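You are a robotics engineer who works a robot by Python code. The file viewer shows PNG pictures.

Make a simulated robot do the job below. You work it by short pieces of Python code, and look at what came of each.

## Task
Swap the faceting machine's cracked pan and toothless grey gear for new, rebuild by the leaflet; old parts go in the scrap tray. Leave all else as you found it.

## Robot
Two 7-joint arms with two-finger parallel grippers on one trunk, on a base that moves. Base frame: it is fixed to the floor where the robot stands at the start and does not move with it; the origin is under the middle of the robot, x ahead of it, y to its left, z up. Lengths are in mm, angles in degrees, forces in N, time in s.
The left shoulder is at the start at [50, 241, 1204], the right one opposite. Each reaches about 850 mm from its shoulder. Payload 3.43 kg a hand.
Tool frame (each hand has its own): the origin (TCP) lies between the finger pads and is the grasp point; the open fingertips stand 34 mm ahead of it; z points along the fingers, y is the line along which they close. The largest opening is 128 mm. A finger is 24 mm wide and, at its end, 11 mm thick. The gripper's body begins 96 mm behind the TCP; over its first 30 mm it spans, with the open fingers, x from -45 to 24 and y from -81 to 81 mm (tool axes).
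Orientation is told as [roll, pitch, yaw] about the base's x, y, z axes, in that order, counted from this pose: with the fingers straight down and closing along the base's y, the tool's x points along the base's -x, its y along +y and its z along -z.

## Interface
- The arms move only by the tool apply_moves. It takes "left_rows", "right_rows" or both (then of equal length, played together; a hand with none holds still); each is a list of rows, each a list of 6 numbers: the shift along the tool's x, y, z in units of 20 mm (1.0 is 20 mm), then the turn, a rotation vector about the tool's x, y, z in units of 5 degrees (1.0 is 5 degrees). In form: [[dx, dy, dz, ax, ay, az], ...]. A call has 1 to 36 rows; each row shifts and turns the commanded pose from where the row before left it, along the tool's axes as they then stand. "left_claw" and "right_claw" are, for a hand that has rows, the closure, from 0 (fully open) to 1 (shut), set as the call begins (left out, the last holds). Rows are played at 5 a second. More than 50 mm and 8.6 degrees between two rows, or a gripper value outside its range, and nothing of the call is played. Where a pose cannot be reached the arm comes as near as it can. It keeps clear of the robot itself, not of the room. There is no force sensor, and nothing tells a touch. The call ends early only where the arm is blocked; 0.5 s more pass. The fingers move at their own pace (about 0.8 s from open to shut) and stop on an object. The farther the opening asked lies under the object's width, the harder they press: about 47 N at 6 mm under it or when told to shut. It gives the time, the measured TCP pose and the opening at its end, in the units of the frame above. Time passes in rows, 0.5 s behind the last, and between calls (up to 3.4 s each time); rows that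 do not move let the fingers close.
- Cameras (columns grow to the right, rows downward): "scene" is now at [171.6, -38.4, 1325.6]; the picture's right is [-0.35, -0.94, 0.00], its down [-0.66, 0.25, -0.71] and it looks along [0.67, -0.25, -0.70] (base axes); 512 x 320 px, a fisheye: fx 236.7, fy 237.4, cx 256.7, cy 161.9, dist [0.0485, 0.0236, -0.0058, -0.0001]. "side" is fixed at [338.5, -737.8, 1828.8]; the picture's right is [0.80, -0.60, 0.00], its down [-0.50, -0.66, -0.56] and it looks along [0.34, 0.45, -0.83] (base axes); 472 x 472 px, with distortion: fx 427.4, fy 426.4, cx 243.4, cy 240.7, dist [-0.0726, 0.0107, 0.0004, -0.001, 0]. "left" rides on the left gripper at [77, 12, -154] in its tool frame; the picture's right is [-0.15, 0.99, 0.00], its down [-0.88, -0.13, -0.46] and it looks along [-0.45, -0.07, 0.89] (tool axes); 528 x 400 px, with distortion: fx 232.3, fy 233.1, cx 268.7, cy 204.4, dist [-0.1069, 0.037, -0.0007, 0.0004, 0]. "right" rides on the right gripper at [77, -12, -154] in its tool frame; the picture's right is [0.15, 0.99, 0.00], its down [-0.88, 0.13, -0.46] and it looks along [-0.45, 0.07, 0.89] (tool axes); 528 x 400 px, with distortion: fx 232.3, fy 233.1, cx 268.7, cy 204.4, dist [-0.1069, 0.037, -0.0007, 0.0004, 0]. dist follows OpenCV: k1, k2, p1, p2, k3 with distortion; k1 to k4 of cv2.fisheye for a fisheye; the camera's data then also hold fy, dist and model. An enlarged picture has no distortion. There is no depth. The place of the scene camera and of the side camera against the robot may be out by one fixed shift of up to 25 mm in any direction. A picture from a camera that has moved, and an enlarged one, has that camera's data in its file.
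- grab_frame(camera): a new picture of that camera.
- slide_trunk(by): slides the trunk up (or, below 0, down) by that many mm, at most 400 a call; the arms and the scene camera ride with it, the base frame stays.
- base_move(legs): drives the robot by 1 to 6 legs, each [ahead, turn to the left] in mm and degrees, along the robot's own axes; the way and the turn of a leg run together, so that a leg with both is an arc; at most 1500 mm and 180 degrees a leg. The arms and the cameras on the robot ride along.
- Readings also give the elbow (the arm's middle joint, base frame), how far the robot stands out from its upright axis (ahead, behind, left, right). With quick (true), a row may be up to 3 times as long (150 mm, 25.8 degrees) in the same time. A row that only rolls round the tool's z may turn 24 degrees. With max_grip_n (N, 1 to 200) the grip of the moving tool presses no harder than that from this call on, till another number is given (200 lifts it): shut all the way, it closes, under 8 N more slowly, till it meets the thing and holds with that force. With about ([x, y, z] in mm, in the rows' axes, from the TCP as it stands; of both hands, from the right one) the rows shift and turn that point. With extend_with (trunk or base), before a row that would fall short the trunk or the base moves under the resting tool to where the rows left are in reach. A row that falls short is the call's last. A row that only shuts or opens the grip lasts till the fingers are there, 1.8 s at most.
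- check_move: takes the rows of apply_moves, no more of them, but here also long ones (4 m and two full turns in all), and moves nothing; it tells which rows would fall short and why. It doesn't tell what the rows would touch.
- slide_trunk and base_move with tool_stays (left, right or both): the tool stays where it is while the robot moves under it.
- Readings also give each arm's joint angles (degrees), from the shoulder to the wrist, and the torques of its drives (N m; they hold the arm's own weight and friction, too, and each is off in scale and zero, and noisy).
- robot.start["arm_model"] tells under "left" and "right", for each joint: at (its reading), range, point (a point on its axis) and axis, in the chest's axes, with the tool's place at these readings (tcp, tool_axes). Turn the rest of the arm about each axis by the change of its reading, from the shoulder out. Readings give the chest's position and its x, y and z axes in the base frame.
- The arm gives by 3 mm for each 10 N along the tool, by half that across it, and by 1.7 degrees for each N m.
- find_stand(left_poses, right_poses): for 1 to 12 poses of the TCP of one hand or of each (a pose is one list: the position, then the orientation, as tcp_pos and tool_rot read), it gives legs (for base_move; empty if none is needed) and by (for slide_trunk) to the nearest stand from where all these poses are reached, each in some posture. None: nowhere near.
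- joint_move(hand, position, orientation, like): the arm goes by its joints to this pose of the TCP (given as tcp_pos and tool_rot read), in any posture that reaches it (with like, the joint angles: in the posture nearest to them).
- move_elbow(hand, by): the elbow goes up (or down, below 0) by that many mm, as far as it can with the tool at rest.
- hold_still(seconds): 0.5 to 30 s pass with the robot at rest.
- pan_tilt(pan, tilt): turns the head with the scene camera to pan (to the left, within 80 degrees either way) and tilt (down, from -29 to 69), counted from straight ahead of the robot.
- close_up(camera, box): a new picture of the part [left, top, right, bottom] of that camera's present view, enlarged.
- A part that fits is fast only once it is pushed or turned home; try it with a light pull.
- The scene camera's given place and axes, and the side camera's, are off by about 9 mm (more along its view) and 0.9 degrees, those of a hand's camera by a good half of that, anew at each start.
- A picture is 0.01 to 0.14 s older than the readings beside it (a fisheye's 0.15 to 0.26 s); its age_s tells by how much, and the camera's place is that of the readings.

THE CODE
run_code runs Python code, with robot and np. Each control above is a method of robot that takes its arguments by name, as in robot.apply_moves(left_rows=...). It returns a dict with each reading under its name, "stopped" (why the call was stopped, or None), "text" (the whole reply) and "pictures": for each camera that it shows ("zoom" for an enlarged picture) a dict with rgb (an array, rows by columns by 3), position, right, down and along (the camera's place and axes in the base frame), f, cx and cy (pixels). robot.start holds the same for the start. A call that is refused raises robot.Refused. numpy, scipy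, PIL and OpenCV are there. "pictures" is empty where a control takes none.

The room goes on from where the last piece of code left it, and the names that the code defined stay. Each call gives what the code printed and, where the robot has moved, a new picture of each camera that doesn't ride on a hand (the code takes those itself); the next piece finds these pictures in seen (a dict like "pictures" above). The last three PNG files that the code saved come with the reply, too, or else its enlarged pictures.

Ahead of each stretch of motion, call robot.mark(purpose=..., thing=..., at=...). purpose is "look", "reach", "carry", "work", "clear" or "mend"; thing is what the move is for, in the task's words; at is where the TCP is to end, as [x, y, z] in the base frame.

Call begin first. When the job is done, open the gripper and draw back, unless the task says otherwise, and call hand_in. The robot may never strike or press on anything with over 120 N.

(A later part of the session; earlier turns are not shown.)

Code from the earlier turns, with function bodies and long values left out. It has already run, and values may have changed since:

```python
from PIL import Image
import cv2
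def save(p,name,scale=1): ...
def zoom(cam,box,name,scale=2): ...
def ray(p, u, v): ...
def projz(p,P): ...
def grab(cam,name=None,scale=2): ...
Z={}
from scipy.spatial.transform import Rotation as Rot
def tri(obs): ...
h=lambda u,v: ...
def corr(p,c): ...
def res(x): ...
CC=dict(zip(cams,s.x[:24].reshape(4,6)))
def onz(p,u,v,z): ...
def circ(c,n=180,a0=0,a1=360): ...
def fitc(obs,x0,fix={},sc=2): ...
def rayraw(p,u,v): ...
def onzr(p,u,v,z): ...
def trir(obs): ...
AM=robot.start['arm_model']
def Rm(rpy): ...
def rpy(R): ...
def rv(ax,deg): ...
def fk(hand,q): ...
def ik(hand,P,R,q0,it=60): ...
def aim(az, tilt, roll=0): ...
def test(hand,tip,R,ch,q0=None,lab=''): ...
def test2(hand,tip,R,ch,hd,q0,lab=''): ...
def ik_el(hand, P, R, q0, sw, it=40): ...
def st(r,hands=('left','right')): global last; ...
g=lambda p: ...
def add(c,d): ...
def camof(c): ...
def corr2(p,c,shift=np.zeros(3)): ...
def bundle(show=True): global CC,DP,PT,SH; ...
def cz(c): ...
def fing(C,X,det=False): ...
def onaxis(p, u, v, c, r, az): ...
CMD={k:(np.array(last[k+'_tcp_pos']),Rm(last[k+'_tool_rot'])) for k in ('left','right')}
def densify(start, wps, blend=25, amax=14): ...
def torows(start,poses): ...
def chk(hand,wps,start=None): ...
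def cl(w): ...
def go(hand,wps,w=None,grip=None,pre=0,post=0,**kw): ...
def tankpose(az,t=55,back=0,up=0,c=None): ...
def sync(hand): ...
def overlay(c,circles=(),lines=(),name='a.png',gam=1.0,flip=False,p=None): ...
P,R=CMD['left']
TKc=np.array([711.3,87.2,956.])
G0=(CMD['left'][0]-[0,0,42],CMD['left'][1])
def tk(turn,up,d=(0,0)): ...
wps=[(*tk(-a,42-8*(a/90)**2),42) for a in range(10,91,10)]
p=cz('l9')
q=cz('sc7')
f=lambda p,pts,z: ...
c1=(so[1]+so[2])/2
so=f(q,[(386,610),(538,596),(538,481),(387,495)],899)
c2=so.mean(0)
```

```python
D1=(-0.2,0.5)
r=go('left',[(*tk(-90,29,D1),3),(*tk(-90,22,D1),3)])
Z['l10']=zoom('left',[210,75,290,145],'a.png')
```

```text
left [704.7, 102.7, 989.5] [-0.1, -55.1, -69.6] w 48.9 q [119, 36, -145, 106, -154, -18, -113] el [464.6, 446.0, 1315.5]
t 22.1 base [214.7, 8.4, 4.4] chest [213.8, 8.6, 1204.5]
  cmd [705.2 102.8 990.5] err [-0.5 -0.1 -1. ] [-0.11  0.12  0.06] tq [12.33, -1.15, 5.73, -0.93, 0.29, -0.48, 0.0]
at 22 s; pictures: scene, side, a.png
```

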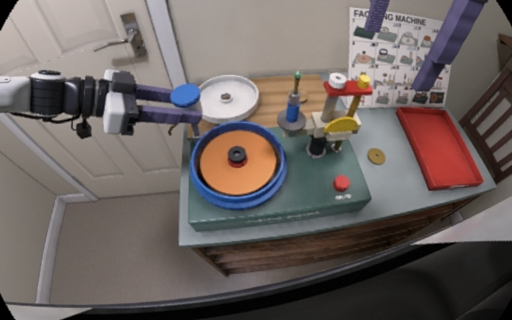

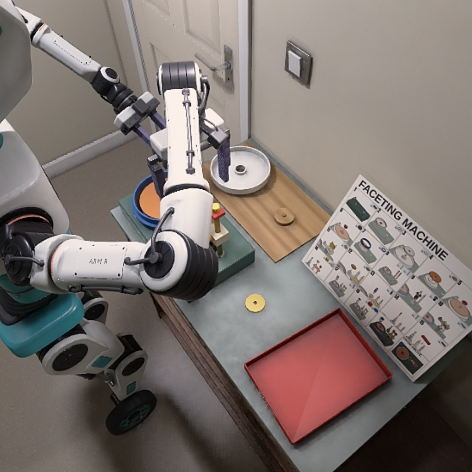

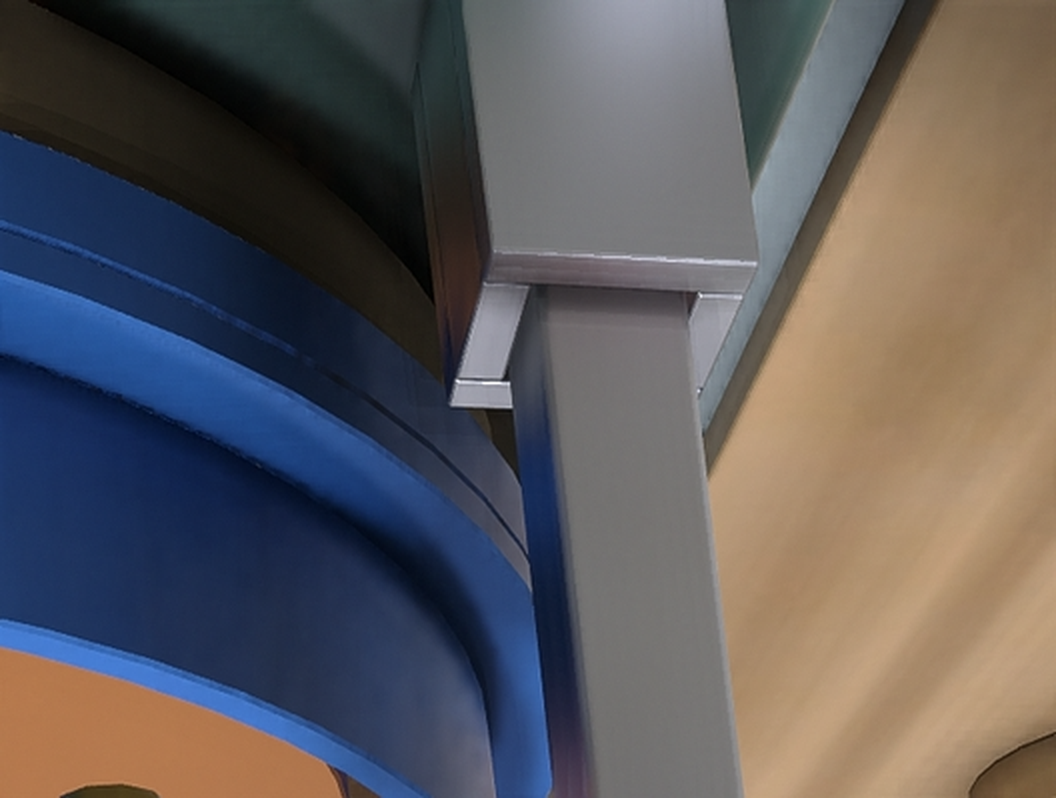

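```python
r=go('left',[(*tk(-90,0.8,D1),8)])
Z['l11']=zoom('left',[190,70,350,230],'a.png')
SP=np.array([625.0,2.0])
def lappose(az,t,rtip,z):
    R=aim(az,t,-90);u=np.array([np.cos(np.radians(az)),np.sin(np.radians(az)),0])
    return np.array([SP[0],SP[1],z])-rtip*u-34*R[:,2],R
P,R=CMD['left'];B=(P-50*R[:,2],R)
for az in (-55,-65,-75):
    chk('left',[(P-25*R[:,2],R),B,lappose(az,70,200,950),lappose(az,70,100,915),lappose(az,70,62,900),lappose(az,90,60,905),lappose(az,90,60,940),lappose(az,90,260,950)])
```

```text
left [704.5, 102.4, 969.7] [0.3, -54.9, -69.8] w 48.9 q [115, 36, -144, 105, -154, -17, -115] el [469.2, 444.7, 1296.0]
t 23.0 base [214.7, 8.4, 4.4] chest [213.8, 8.8, 1204.5]
  cmd [705.2 102.8 969.3] err [-0.7 -0.4  0.4] [ 0.15 -0.03  0.19] tq [13.3, -1.86, 5.94, 0.13, 0.34, -0.73, 0.09]
left hand would fall short: row 2, 3 (row 2: joint 3, 5 at its end (1 is at the shoulder); short by 6.0 mm and 0.0 degrees; another posture of the arm reaches the last pose; with extend_with the robot looks for a place from which the rows are in reach)
left hand would fall short: row 2, 3, 4 (row 2: joint 3, 5 at its end (1 is at the shoulder); short by 6.0 mm and 0.0 degrees; another posture of the arm reaches the last pose; with extend_with the robot looks for a place from which the rows are in reach)
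left hand would fall short: row 2, 3, 4 (row 2: joint 3, 5 at its end (1 is at the shoulder); short by 6.0 mm and 0.0 degrees; another posture of the arm reaches the last pose; with extend_with the robot looks for a place from which the rows are in reach)
at 23 s; pictures: scene, side, a.png
```

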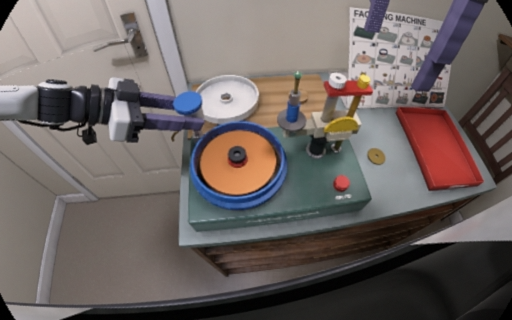

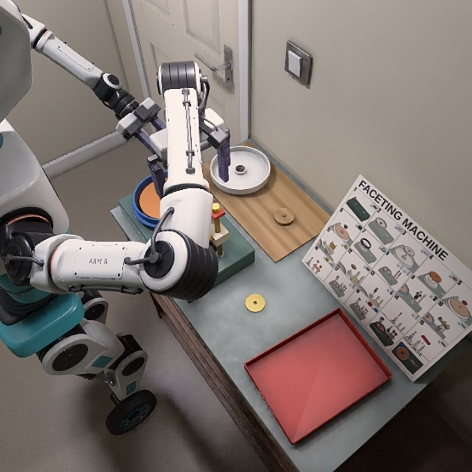

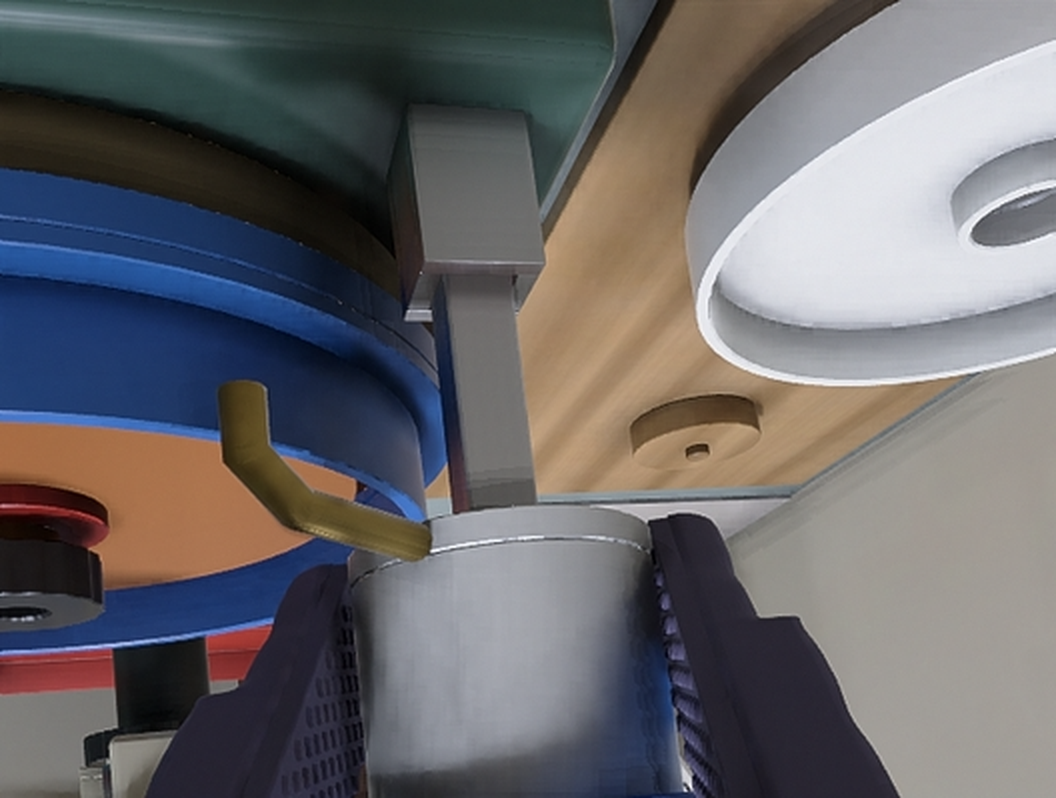

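```python
def chest():
    return np.array(last['chest position']),np.array(last['chest axes']).T
def scan(hand,P,R,q0,sws=range(20,151,10)):
    c,A=chest();lim=np.array(AM[hand]['range']);out=[];q=np.array(q0,float)
    for sw in list(sws)[::-1]:
        q,el,e=ik_el(hand,A.T@(P-c),A.T@R,q,sw,it=25)
        for nm,qq in (('+',q),('f',q+[0,0,0,0,180,-2*q[5],180])):
            qq=(qq+180)%360-180;m=np.minimum(qq-lim[:,0],lim[:,1]-qq).min()
            if e<1e-2 and m>4: out.append(f'{sw}:{qq[4]:.0f}/{qq[5]:.0f}/{qq[6]:.0f}')
    return out
q0=last['left_joint angles']
for az in (-50,-65,-80,-90):
  for t in (70,90):
    for rr in (60,160): print(az,t,rr,scan('left',*lappose(az,t,rr,905 if rr==60 else 930),q0))
```

```text
-50 70 60 ['110:-48/-41/-159', '110:132/41/21', '100:137/34/10', '90:146/28/-4', '80:-21/-24/157', '80:159/24/-23', '70:-3/-22/134', '60:16/-23/109', '50:31/-27/89', '50:-149/27/-91', '40:41/-33/74', '40:-139/33/-106', '30:47/-39/62', '30:-133/39/-118', '20:50/-46/53', '20:-130/46/-127']
-50 70 160 []
-50 90 60 ['120:-85/-60/-133', '120:95/60/47', '110:-89/-52/-134', '110:91/52/46', '100:-94/-43/-133', '100:86/43/47', '90:-101/-34/-131', '90:79/34/49', '80:-109/-26/-127', '80:71/26/53', '70:-124/-18/-116', '70:56/18/64', '60:-154/-12/-91', '60:26/12/89', '50:159/-12/-47', '50:-21/12/133', '40:126/-17/-19', '40:-54/17/161', '30:111/-25/-7', '20:101/-33/-2']
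-50 90 160 ['130:-113/-47/-122', '130:67/47/58', '120:-121/-39/-116', '120:59/39/64', '110:-133/-32/-106', '110:47/32/74', '100:-150/-26/-91', '100:30/26/89', '90:6/23/109', '80:-18/24/132', '70:141/-29/-30', '70:-39/29/150', '60:127/-35/-18', '60:-53/35/162', '50:117/-43/-10', '40:109/-51/-5', '30:103/-60/-2', '20:99/-69/-0']
-65 70 60 ['120:-87/-22/-117', '120:93/22/63', '110:-91/-13/-118', '110:89/13/62', '100:-103/-4/-111', '100:77/4/69', '90:-80/5/-138', '90:100/-5/42', '80:-89/14/-133', '80:91/-14/47', '70:-93/23/-134', '70:87/-23/46', '60:-96/32/-135', '60:84/-32/45', '50:-99/41/-137', '50:81/-41/43', '40:-102/49/-139', '40:78/-49/41', '30:-105/58/-142', '30:75/-58/38', '20:-108/67/-145', '20:72/-67/35']
-65 70 160 ['110:1/17/142', '100:149/-19/-9', '90:128/-25/9', '80:116/-33/19', '80:-64/33/-161', '70:107/-41/25', '70:-73/41/-155', '60:101/-50/28', '60:-79/50/-152', '50:96/-59/29', '50:-84/59/-151', '40:91/-68/30', '40:-89/68/-150', '30:87/-78/30', '30:-93/78/-150', '20:83/-87/29', '20:-97/87/-151']
-65 90 60 ['130:-107/-53/-105', '130:73/53/75', '120:-115/-45/-101', '120:65/45/79', '110:-125/-38/-95', '110:55/38/85', '100:-139/-32/-85', '100:41/32/95', '90:-157/-27/-71', '90:23/27/109', '80:1/26/127', '70:159/-27/-34', '70:-21/27/146', '60:141/-31/-20', '60:-39/31/160', '50:127/-37/-9', '40:116/-44/-3', '30:108/-52/1', '20:101/-60/4']
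-65 90 160 ['130:-135/-49/-86', '130:45/49/94', '120:-147/-44/-77', '120:33/44/103', '110:19/40/114', '100:4/38/128', '90:-12/39/141', '80:153/-42/-26', '80:-27/42/154', '70:141/-46/-16', '70:-39/46/164', '60:130/-52/-8', '50:122/-59/-2', '40:114/-67/2', '30:108/-75/6', '20:102/-83/8']
-80 70 60 ['120:-151/-27/-54', '120:29/27/126', '110:7/24/144', '100:-17/25/164', '90:143/-29/-0', '80:128/-35/11', '70:117/-42/18', '70:-63/42/-162', '60:108/-49/22', '60:-72/49/-158', '50:101/-57/25', '50:-79/57/-155', '40:94/-65/26', '40:-86/65/-154', '30:89/-74/26', '30:-91/74/-154', '20:83/-82/26', '20:-97/82/-154']
-80 70 160 ['120:7/40/142', '110:-9/40/155', '100:156/-42/-13', '100:-24/42/167', '90:143/-46/-2', '80:132/-52/6', '70:123/-58/12', '60:115/-65/16', '60:-65/65/-164', '50:108/-73/20', '50:-72/73/-160', '40:102/-81/22', '40:-78/81/-158', '30:96/-89/23', '30:-84/89/-157', '20:91/-97/24', '20:-89/97/-156']
-80 90 60 ['130:-132/-56/-76', '130:48/56/104', '120:-143/-51/-69', '120:37/51/111', '110:-155/-47/-60', '110:25/47/120', '100:11/45/129', '90:-3/44/140', '80:-17/46/150', '70:150/-49/-20', '70:-30/49/160', '60:138/-53/-13', '60:-42/53/167', '50:128/-58/-7', '40:119/-64/-2', '30:111/-71/2', '20:104/-78/4']
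-80 90 160 ['130:-150/-63/-63', '130:30/63/117', '120:20/60/125', '110:9/58/134', '100:-3/57/142', '90:-14/58/151', '80:155/-61/-21', '80:-25/61/159', '70:145/-65/-14', '70:-35/65/166', '60:136/-69/-7', '50:128/-75/-2', '40:120/-81/2', '30:113/-88/5', '20:106/-95/8']
-90 70 60 ['130:-153/-43/-50', '130:27/43/130', '120:13/40/141', '110:-3/39/153', '100:-19/41/164', '90:147/-44/-6', '80:135/-49/3', '70:125/-55/9', '60:116/-61/13', '60:-64/61/-167', '50:108/-68/16', '50:-72/68/-164', '40:101/-75/18', '40:-79/75/-162', '30:94/-83/19', '30:-86/83/-161', '20:88/-90/19', '20:-92/90/-161']
-90 70 160 ['120:2/55/148', '110:-10/55/156', '100:159/-57/-15', '100:-21/57/165', '90:148/-60/-7', '80:138/-65/-1', '70:129/-70/5', '60:121/-76/9', '50:113/-83/12', '50:-67/83/-168', '40:106/-89/15', '40:-74/89/-165', '30:100/-97/17', '30:-80/97/-163', '20:93/-104/17', '20:-87/104/-163']
-90 90 60 ['130:-144/-65/-61', '130:36/65/119', '120:-154/-61/-55', '120:26/61/125', '110:15/59/132', '100:3/58/140', '90:-8/58/147', '80:-20/60/155', '70:149/-63/-18', '70:-31/63/162', '60:139/-67/-12', '60:-41/67/168', '50:130/-71/-8', '40:121/-77/-4', '30:113/-83/-0', '20:106/-89/2']
-90 90 160 ['130:-155/-75/-52', '130:25/75/128', '120:15/73/134', '110:5/72/140', '100:-4/72/147', '90:-14/73/154', '80:156/-75/-20', '80:-24/75/160', '70:147/-78/-14', '70:-33/78/166', '60:139/-82/-9', '50:130/-86/-5', '40:123/-91/-1', '30:115/-97/2', '20:108/-103/4']
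at 23 s; pictures: none, as the robot has not moved
```

```python
G1=tk(-90,0.8,D1)
def tipp(tip,R): return np.array(tip,float)-34*R[:,2],R
u=np.array([np.cos(np.radians(-70)),np.sin(np.radians(-70)),0])
tip0=G1[0]+34*G1[1][:,2];print(tip0)
OUT=[tipp(tip0-22*u+[0,0,12],aim(-70,62)),tipp(tip0-60*u+[0,0,18],aim(-70,78)),tipp(tip0-100*u+[-10,0,16],aim(-68,88,-15))]
for az in (-55,-60,-65):
    WL=lappose(az,90,185,955)
    chk('left',OUT+[WL,lappose(az,80,110,925),lappose(az,70,85,908),lappose(az,70,62,900),lappose(az,90,60,905),lappose(az,90,60,940),lappose(az,90,300,960)])
print(WL[0]+34*WL[1][:,2])
```

```text
[714.91468402  76.7066362  949.83373787]
every row is in reach
every row is in reach
every row is in reach
[546.81562158 169.6669406  955.        ]
at 23 s; pictures: scene, side
```

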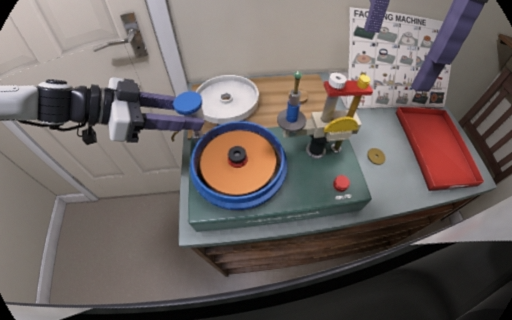

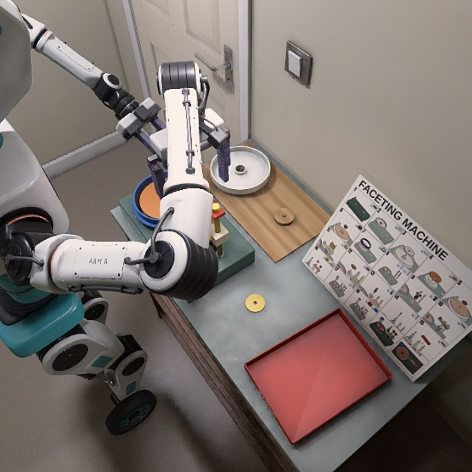

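```python
WL=lappose(-62,90,185,940)
robot.mark(purpose='clear',thing='drip tank',at=WL[0].round(1).tolist())
r=go('left',[(*OUT[0],14),(*OUT[1],28),(*OUT[2],36),(*WL,42)],w=76,pre=3)
p=grab('left','a.png')
Z['l12']=zoom('left',[150,80,380,320],'b.png')
```

```text
left [521.1, 195.2, 938.3] [-90.4, 0.0, 28.0] w 75.9 q [66, 79, -126, 118, -142, -47, -83] el [283.9, 556.4, 1161.7]
t 28.4 base [214.7, 8.4, 4.4] chest [213.7, 8.5, 1204.0]
  cmd [522.2 195.4 940. ] err [-1.1 -0.2 -1.7] [-0.35 -0.19 -0.  ] tq [4.76, 2.93, 3.32, 3.65, 0.11, -1.13, -0.02]
at 28 s; pictures: scene, side, a.png, b.png
```

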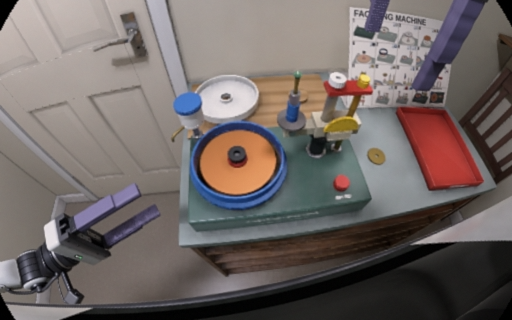

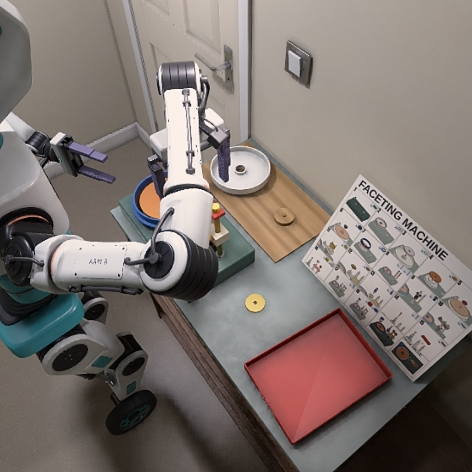

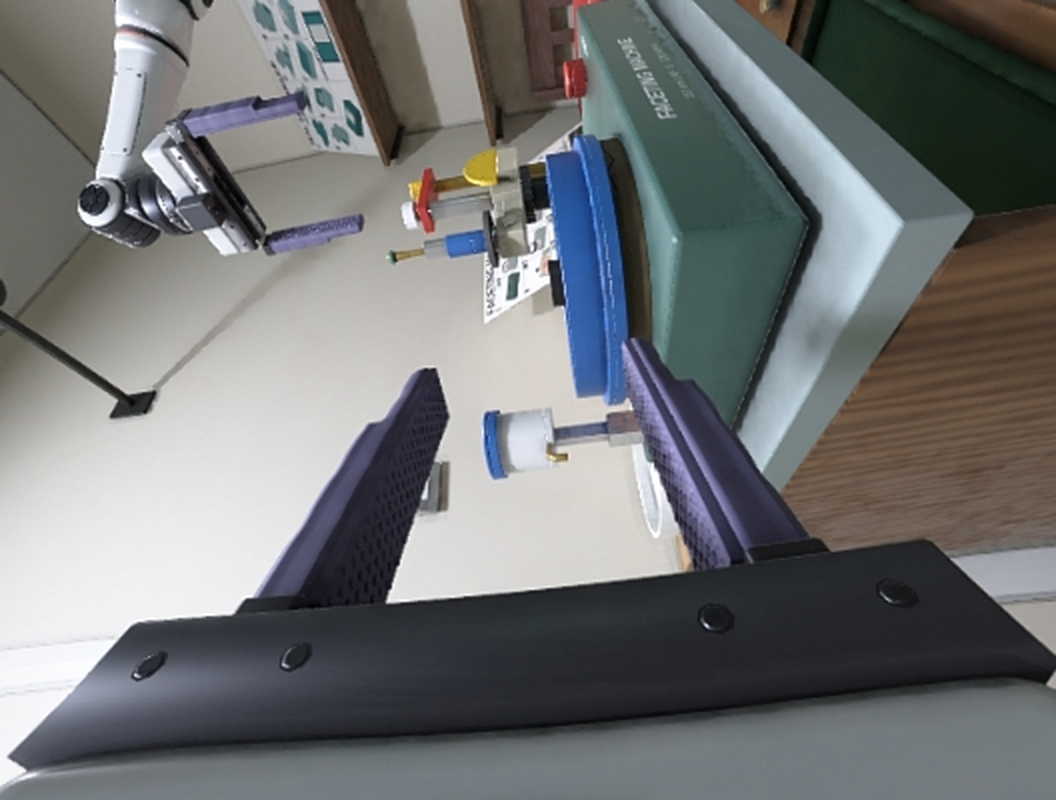

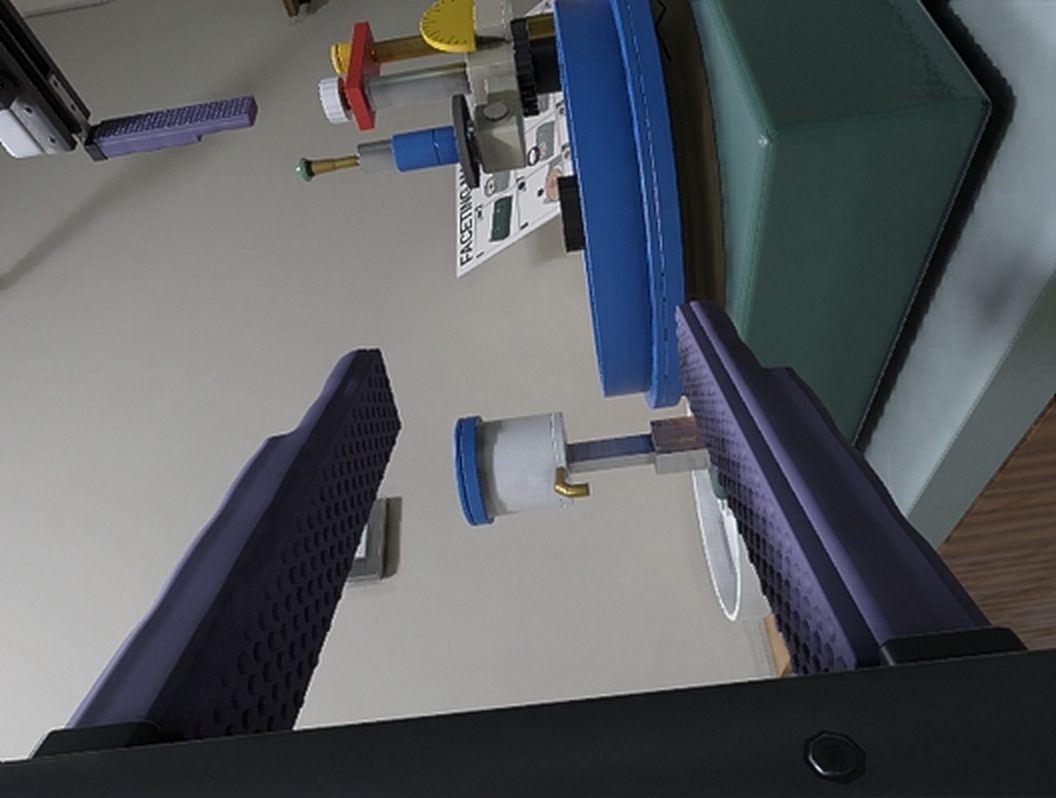

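```python
def camshot(cam,pts,margin=6):
    # enlarged picture that holds the given base-frame points
    p=robot.grab_frame(camera=cam)['pictures'][cam];pc=corr2(p,CC[cam],SH if cam=='scene' else np.zeros(3))
    X=np.array(pts,float)-pc['position'];X=np.stack([X@pc['right'],X@pc['down'],X@pc['along']],-1)
    K=np.array([[p['f'],0,p['cx']],[0,p.get('fy',p['f']),p['cy']],[0,0,1.]]);D=np.array(p['dist'],float)
    uv=(cv2.fisheye.projectPoints(X[None],np.zeros(3),np.zeros(3),K,D)[0] if p.get('model')=='fisheye' else cv2.projectPoints(X,np.zeros(3),np.zeros(3),K,D)[0]).reshape(-1,2)
    H,W=p['rgb'].shape[:2];lo=np.maximum(uv.min(0)-margin,0);hi=np.minimum(uv.max(0)+margin,[W,H])
    z=robot.close_up(camera=cam,box=[int(lo[0]),int(lo[1]),int(np.ceil(hi[0])),int(np.ceil(hi[1]))])['pictures']['zoom']
    return corr2(z,CC[cam],SH if cam=='scene' else np.zeros(3))
def resample(p,O,U,V,ur,vr,s,step,name,gam,labs):
    us=np.arange(ur[0],ur[1],np.sign(ur[1]-ur[0])/s);vs=np.arange(vr[0],vr[1],np.sign(vr[1]-vr[0])/s)
    P=O+us[None,:,None]*U+vs[:,None,None]*V;q=projz(p,P).astype(np.float32)
    im=cv2.remap(np.asarray(p['rgb']).astype(np.uint8),q[...,0],q[...,1],cv2.INTER_CUBIC);im=(255*(im/255.)**gam).astype(np.uint8);raw=im.copy();ov=im.copy()
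    for a in np.arange(np.ceil(min(ur)/step)*step,max(ur),step):
        x=int(round(abs(a-ur[0])*s));cv2.line(ov,(x,0),(x,im.shape[0]),(0,255,0),1);cv2.putText(im,f'{a:.0f}',(x+2,12),0,.42,(255,255,0),1,cv2.LINE_AA)
    for a in np.arange(np.ceil(min(vr)/step)*step,max(vr),step):
        y=int(round(abs(a-vr[0])*s));cv2.line(ov,(0,y),(im.shape[1],y),(0,255,0),1);cv2.putText(im,f'{a:.0f}',(2,y-2),0,.42,(255,255,0),1,cv2.LINE_AA)
    m=(ov!=raw).any(-1);im[m]=(0.65*im[m]+0.35*ov[m]).astype(np.uint8)
    if name: Image.fromarray(im).save(name)
    return raw
def elev(cam,c,hw,z0,z1,name='a.png',step=10,gam=.7,p=None):
    pos=(p or robot.grab_frame(camera=cam)['pictures'][cam])['position'];d=np.array([c[0]-pos[0],c[1]-pos[1],0]);d/=np.linalg.norm(d);U=np.cross(d,[0,0,1]);O=np.array([c[0],c[1],0.])
    if p is None: p=camshot(cam,[O+a*U+[0,0,z] for a in (-hw,hw) for z in (z0,z1)])
    s=min(1100/(2*hw),900/(z1-z0));resample(p,O,U,np.array([0,0,1.]),(-hw,hw),(z1,z0),s,step,name,gam,None);print('elev',cam,'cam',p['position'].round(1),'right',U.round(2),'px/mm',round(s,2));return p
def plan(cam,c,hw,z,name='a.png',step=10,gam=.8,p=None):
    # top view on the plane z: up is +x, right is -y
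    if p is None: p=camshot(cam,[[c[0]+a,c[1]+b,z] for a in (-hw,hw) for b in (-hw,hw)])
    s=900/(2*hw);resample(p,np.array([0,0,z],float),np.array([0,1.,0]),np.array([1.,0,0]),(c[1]+hw,c[1]-hw),(c[0]+hw,c[0]-hw),s,step,name,gam,None);print('plan',cam,'cam',p['position'].round(1),'px/mm',round(s,2));return p
p=elev('left',SP,115,850,1000,'a.png')
p=elev('left',[649.5,-104.5],60,935,1095,'b.png')
p=plan('scene',SP,110,906,'c.png')
```

```text
elev left cam [387.  283.6 927.5] right [-0.77 -0.64  0.  ] px/mm 4.78
elev left cam [387.  283.6 927.5] right [-0.83 -0.56  0.  ] px/mm 5.62
plan scene cam [ 362.9   -7.  1297.2] px/mm 4.09
at 28 s; pictures: a.png, b.png, c.png
```

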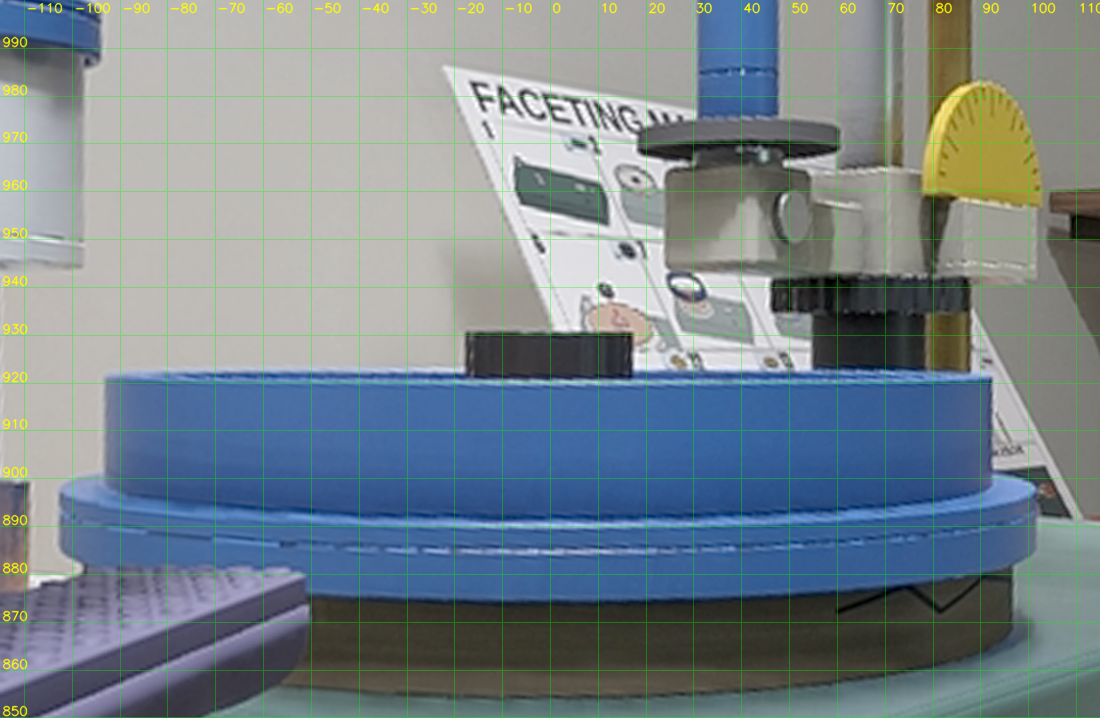

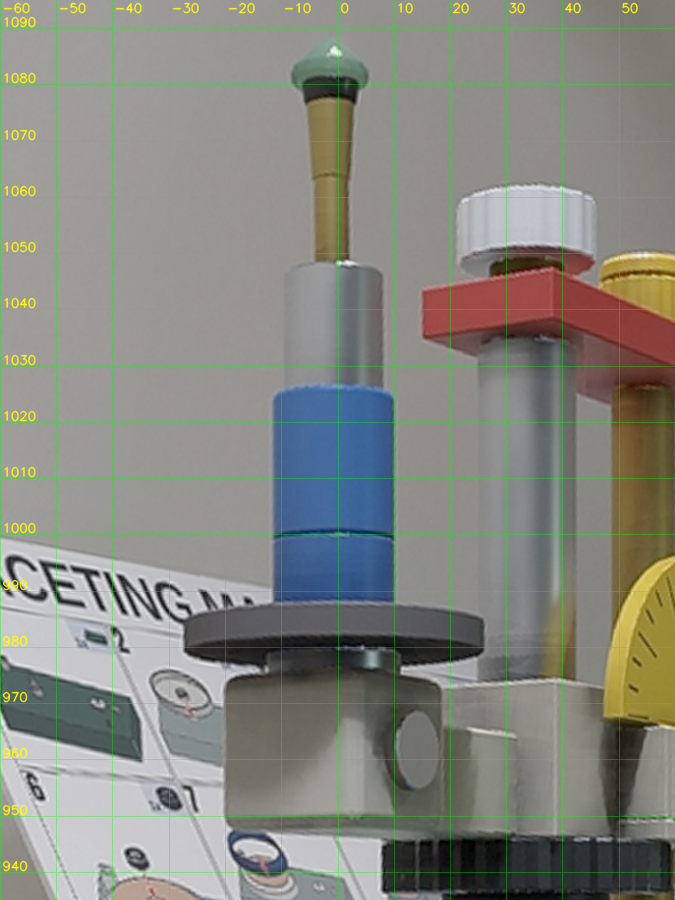

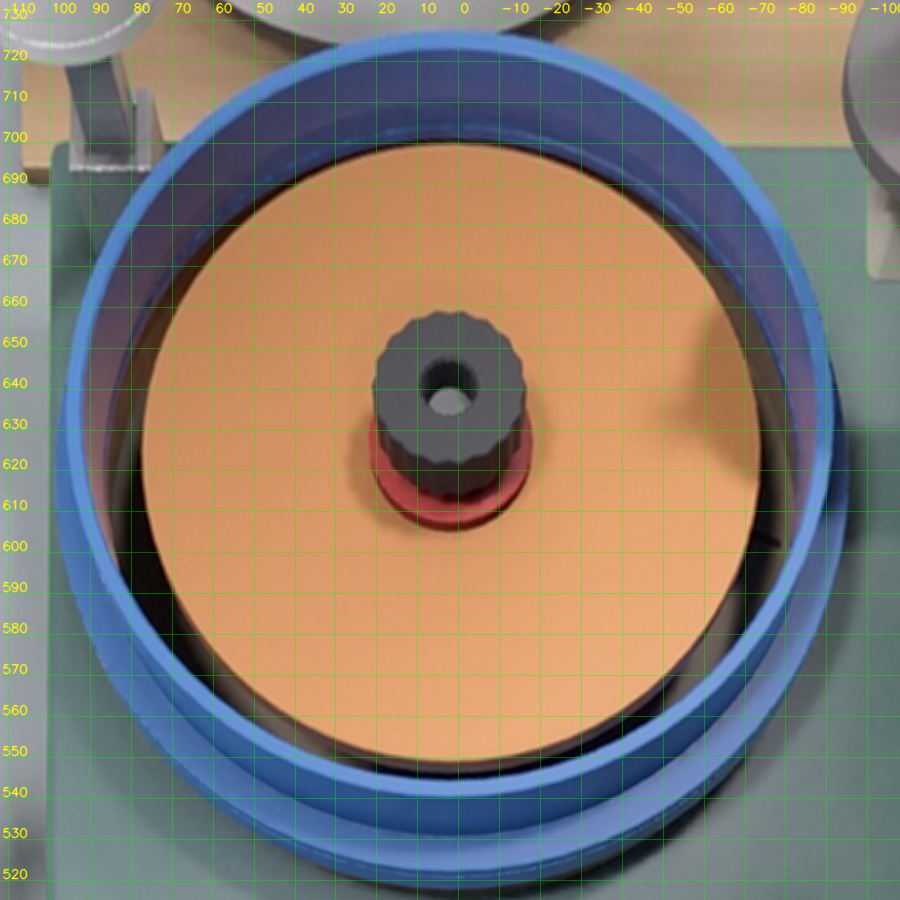

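```python
def dn(x,y,ztip,az,t=0): return tipp([x,y,ztip],aim(az,t))
RG=(SP[0]-88.8,SP[1])
robot.mark(purpose='reach',thing='splash ring',at=dn(*RG,909,90)[0].round(1).tolist())
r=go('right',[(*dn(545,-90,1125,90),42,70),(*dn(*RG,1000,90),42,50),(*dn(*RG,930,90),30)],w=18)
p=elev('left',SP,115,860,1000,'a.png')
p=grab('right','b.png')
p=plan('right',SP,110,920,'c.png')
```

```text
right [537.8, 4.1, 963.7] [0.3, -0.1, 89.7] w 18.5 q [114, 15, -113, 119, 104, -65, 10] el [568.0, -271.4, 1320.1]
t 31.3 base [214.7, 8.4, 4.4] chest [213.5, 9.2, 1205.2]
  cmd [536.2   2.  964. ] err [ 1.6  2.1 -0.3] [ 0.1  0.3 -0.3] tq [11.32, 0.65, 4.82, -0.61, -0.13, 0.06, 0.09]
elev left cam [387.5 283.8 927.5] right [-0.77 -0.64  0.  ] px/mm 4.78
plan right cam [ 543.6  -75.3 1120.3] px/mm 4.09
at 31 s; pictures: scene, side, a.png, b.png, c.png
```

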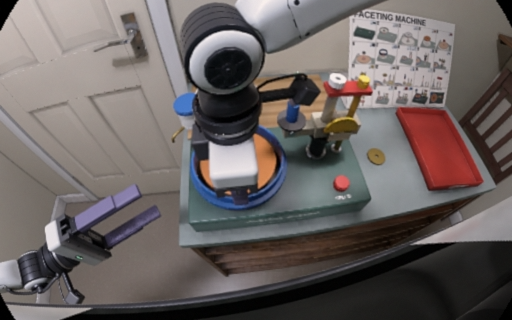

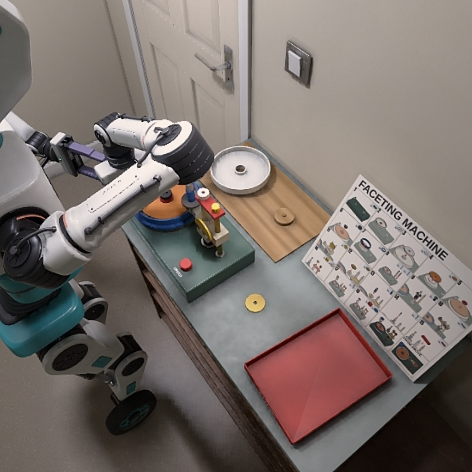

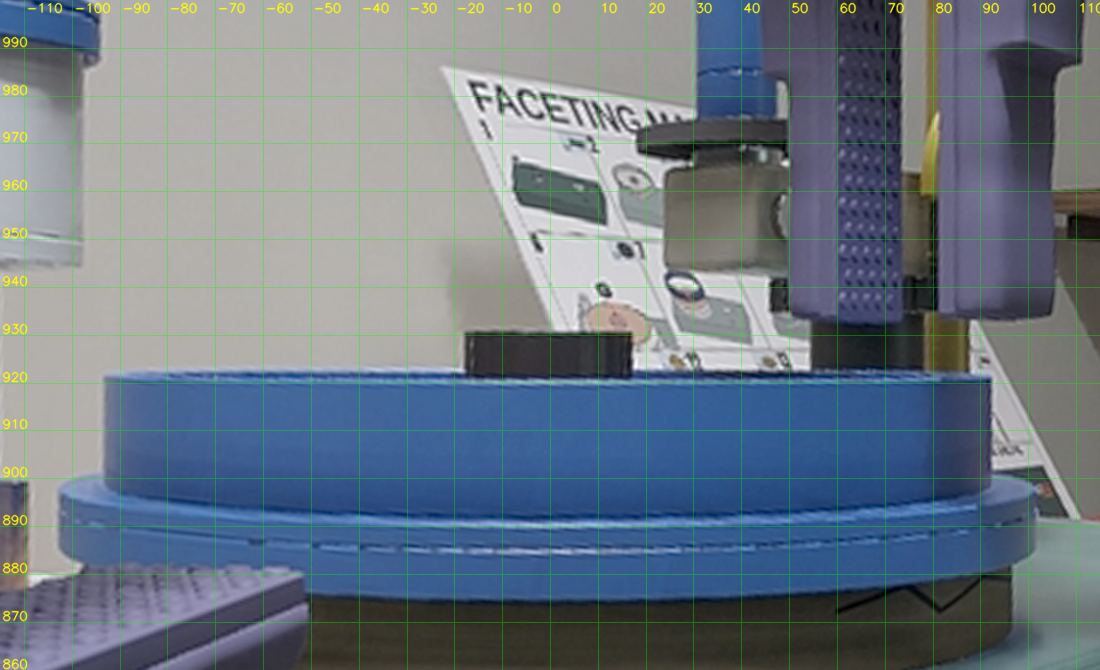

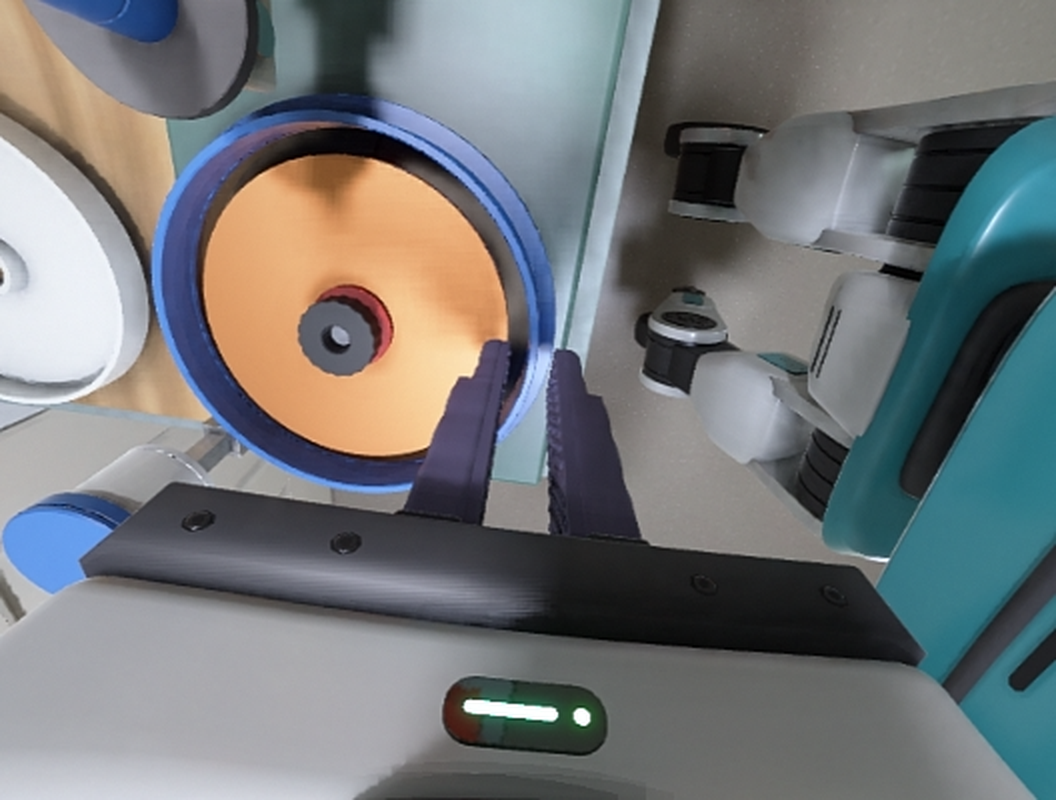

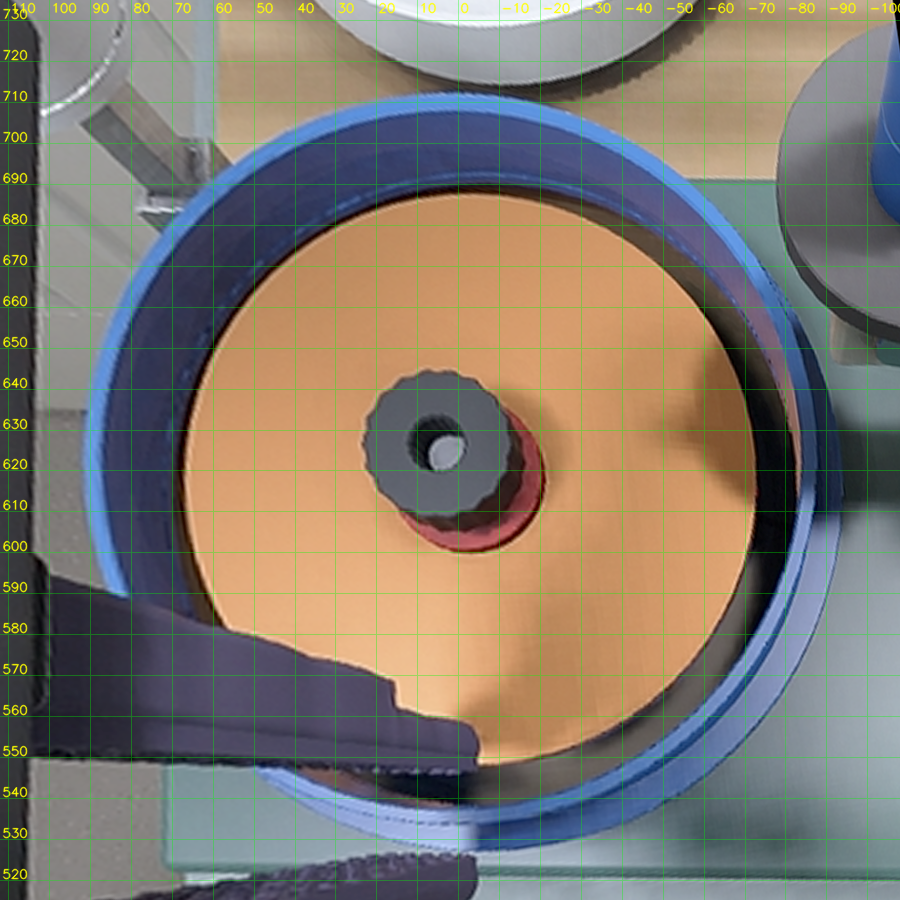

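```python
P,R=CMD['right'];CMD['right']=(P+[1.3,1.8,-0.3],Rot.from_rotvec(np.radians([.08,.25,-.25])).as_matrix()@R)
SR=np.array([623.1,1.8])
RG=(SR[0]-88.7,SR[1])
r=go('right',[(*dn(*RG,921,90),10),(*dn(*RG,908.5,90),8)])
r=go('right',[],w=0,post=1)
pa=elev('left',SP,115,860,1000,'a.png')
ring_in_hand=camshot('right',circ((SR[0],SR[1],919,100),12))
robot.mark(purpose='work',thing='splash ring',at=dn(*RG,914,90)[0].round(1).tolist())
r=go('right',[(*dn(*RG,914.5,90),3)])
pb=elev('left',SP,115,860,1000,'b.png')
```

```text
right [533.7, 0.7, 943.5] [-0.1, -0.1, 90.4] w 18.5 q [113, 14, -116, 120, 101, -62, 12] el [572.5, -268.2, 1314.2]
t 32.2 base [214.7, 8.4, 4.4] chest [213.5, 9.3, 1204.8]
  cmd [534.4   1.8 942.5] err [-0.7 -1.1  1. ] [ 0.1 -0.1  0.4] tq [10.56, 0.28, 4.52, -0.55, -0.1, 0.03, 0.1]
right [535.4, 0.5, 943.7] [-0.4, -0.2, 90.5] w 4.0 q [113, 14, -116, 120, 100, -62, 12] el [572.5, -268.2, 1314.2]
t 33.0 base [214.7, 8.4, 4.4] chest [213.7, 9.3, 1204.8]
  cmd [534.4   1.8 942.5] err [ 1.  -1.3  1.2] [ 0.2 -0.4  0.5] tq [9.72, -0.24, 4.45, 0.73, 0.6, -0.12, 0.12]
elev left cam [386.6 284.6 926. ] right [-0.77 -0.64  0.  ] px/mm 4.78
right [534.7, 1.4, 947.6] [-0.2, -0.2, 90.4] w 4.0 q [113, 15, -115, 120, 101, -63, 12] el [568.6, -266.0, 1318.5]
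t 33.7 base [214.7, 8.4, 4.4] chest [214.0, 9.3, 1204.8]
  cmd [534.4   1.8 948.5] err [ 0.3 -0.4 -0.9] [ 0.2 -0.2  0.4] tq [10.91, 0.13, 4.9, 0.86, 0.73, -0.28, 0.23]
elev left cam [386.7 284.5 926. ] right [-0.77 -0.64  0.  ] px/mm 4.78
at 34 s; pictures: scene, side, a.png, b.png
```

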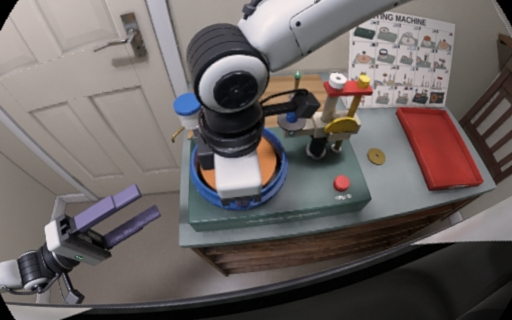

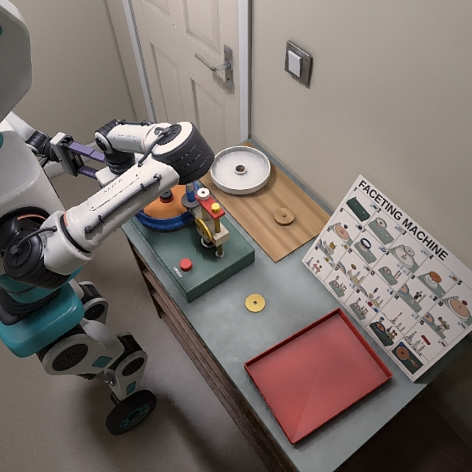

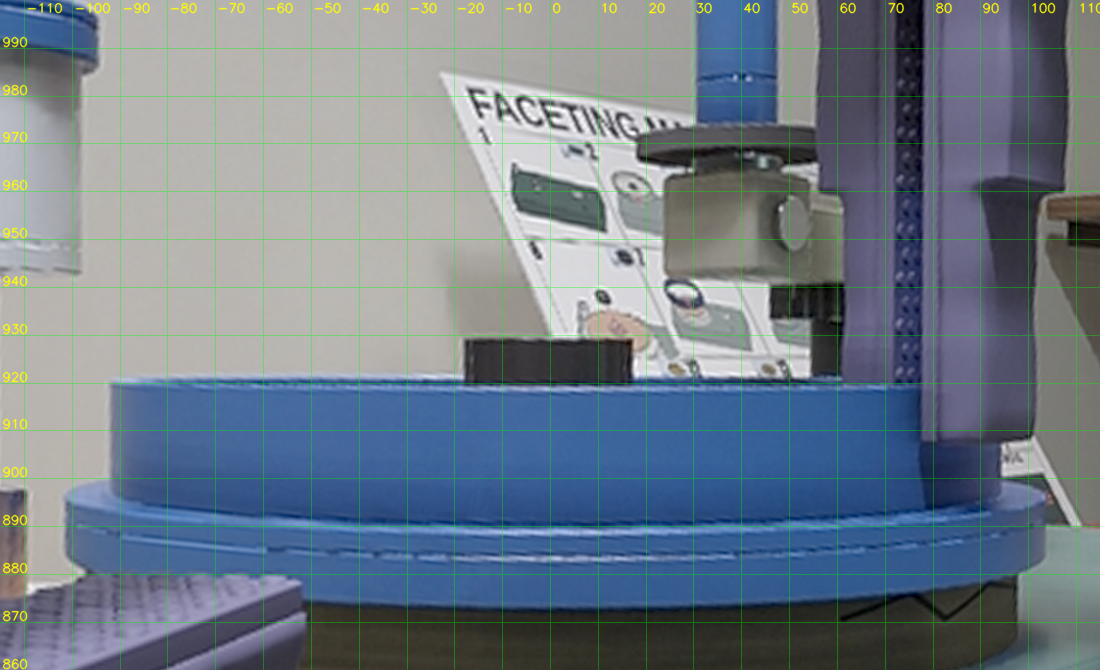

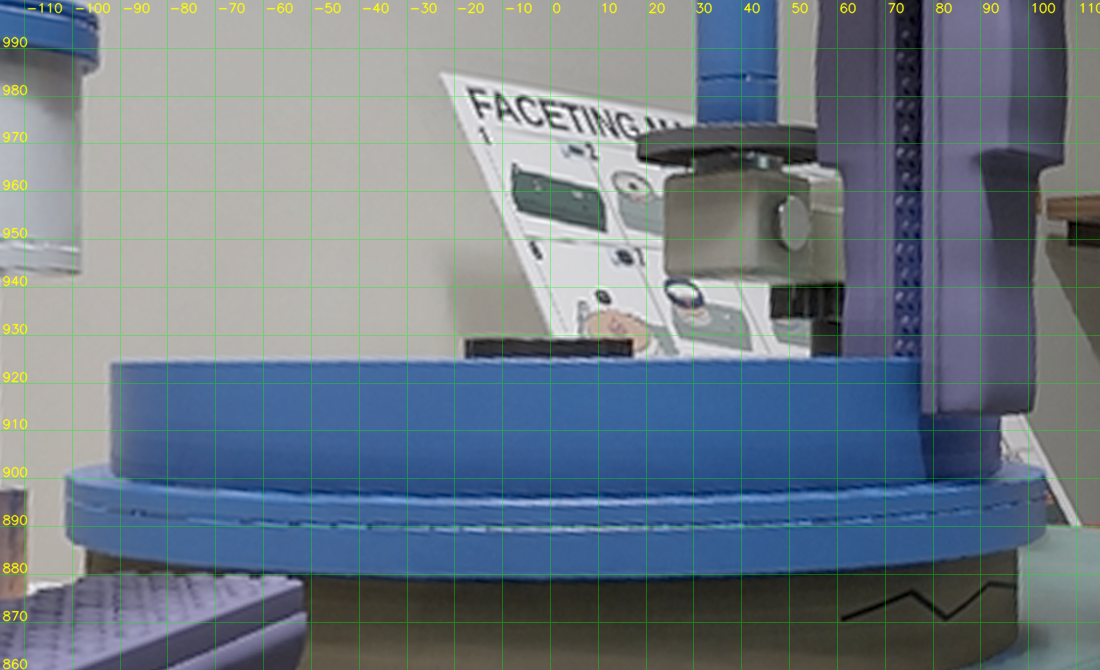

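```python
def ringp(cx,cy,lift,az=90): 
    u=rv([0,0,1],az-90)@np.array([1.,0,0]);return dn(cx-88.4*u[0],cy-88.4*u[1],908.5+lift,az)
wp=[(*ringp(622.8,1.8,20),7,6),(*ringp(612,6,33),12,8),(*ringp(597,11,52),16,10),(*ringp(578,16,68),24,16),(*ringp(572,10,238),42,45),(*ringp(690,-385,238),42,50),(*ringp(705,-385,-45),42)]
chk('right',wp+[ringp(705,-385,-82)])
```

```text
every row is in reach
at 34 s; pictures: scene, side
```

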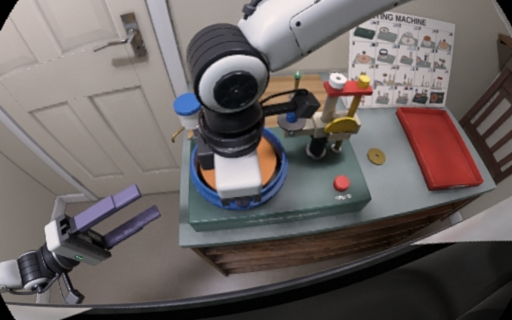

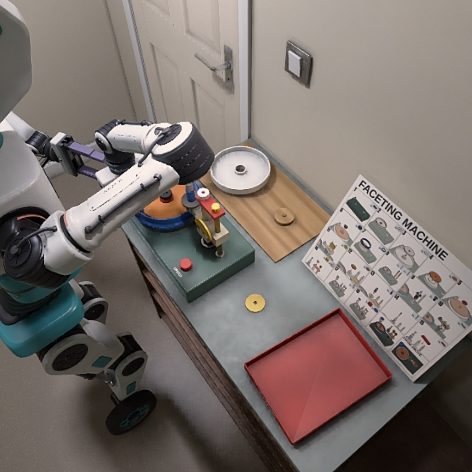

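```python
robot.mark(purpose='carry',thing='splash ring',at=ringp(705,-385,-82)[0].round(1).tolist())
r=go('right',wp[:4])
pa=elev('left',SP,125,860,1010,'a.png')
```

```text
right [486.6, 14.1, 1010.6] [-0.3, -0.1, 90.4] w 4.0 q [121, 13, -106, 124, 111, -68, 17] el [551.1, -263.4, 1355.3]
t 35.5 base [214.7, 8.4, 4.4] chest [213.5, 8.4, 1204.2]
  cmd [ 489.6   16.  1010.5] err [-3.  -1.9  0.1] [ 0.1 -0.3  0.4] tq [9.51, 1.02, 4.75, -1.63, -0.05, -0.13, 0.06]
elev left cam [386.4 284.4 926.1] right [-0.77 -0.64  0.  ] px/mm 4.4
at 35 s; pictures: scene, side, a.png
```

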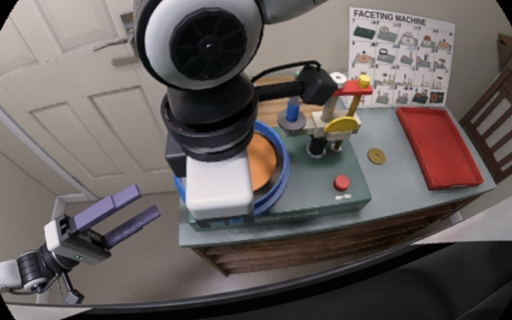

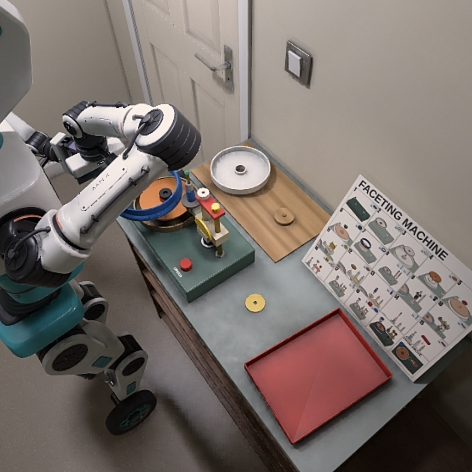

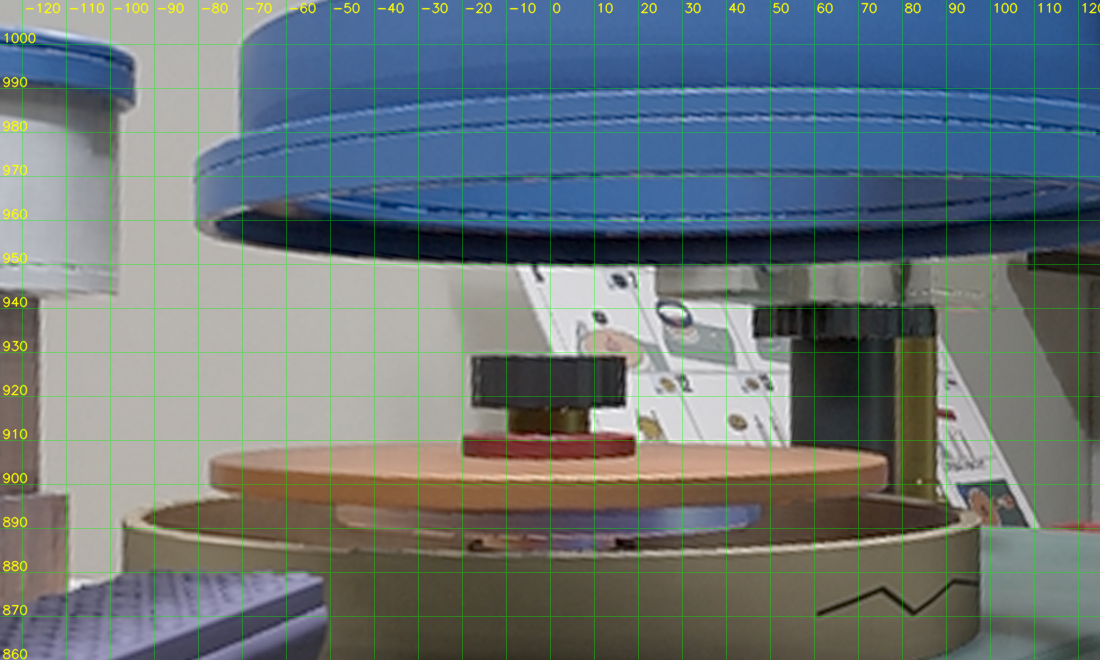

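```python
r=go('right',wp[4:6]+[(*ringp(705,-385,-62),42)])
p=grab('right','a.png')
p=plan('right',(690,-385),135,800,'b.png')
p=elev('scene',(705,-385),130,770,880,'c.png')
```

```text
right [617.2, -386.0, 881.4] [-0.2, -0.1, 90.4] w 4.0 q [105, 82, -123, 111, 86, -72, -57] el [367.3, -528.4, 1211.6]
t 40.7 base [214.7, 8.4, 4.4] chest [213.5, 8.3, 1204.2]
  cmd [ 616.6 -385.   880.5] err [ 0.6 -1.   0.9] [ 0.1 -0.2  0.4] tq [7.89, -2.86, 5.8, 1.17, -0.17, 0.01, 0.1]
plan right cam [ 624.2 -464.9 1036.6] px/mm 3.33
elev scene cam [ 363.    -7.1 1297.3] right [-0.76 -0.65  0.  ] px/mm 4.23
at 41 s; pictures: scene, side, a.png, b.png, c.png
```

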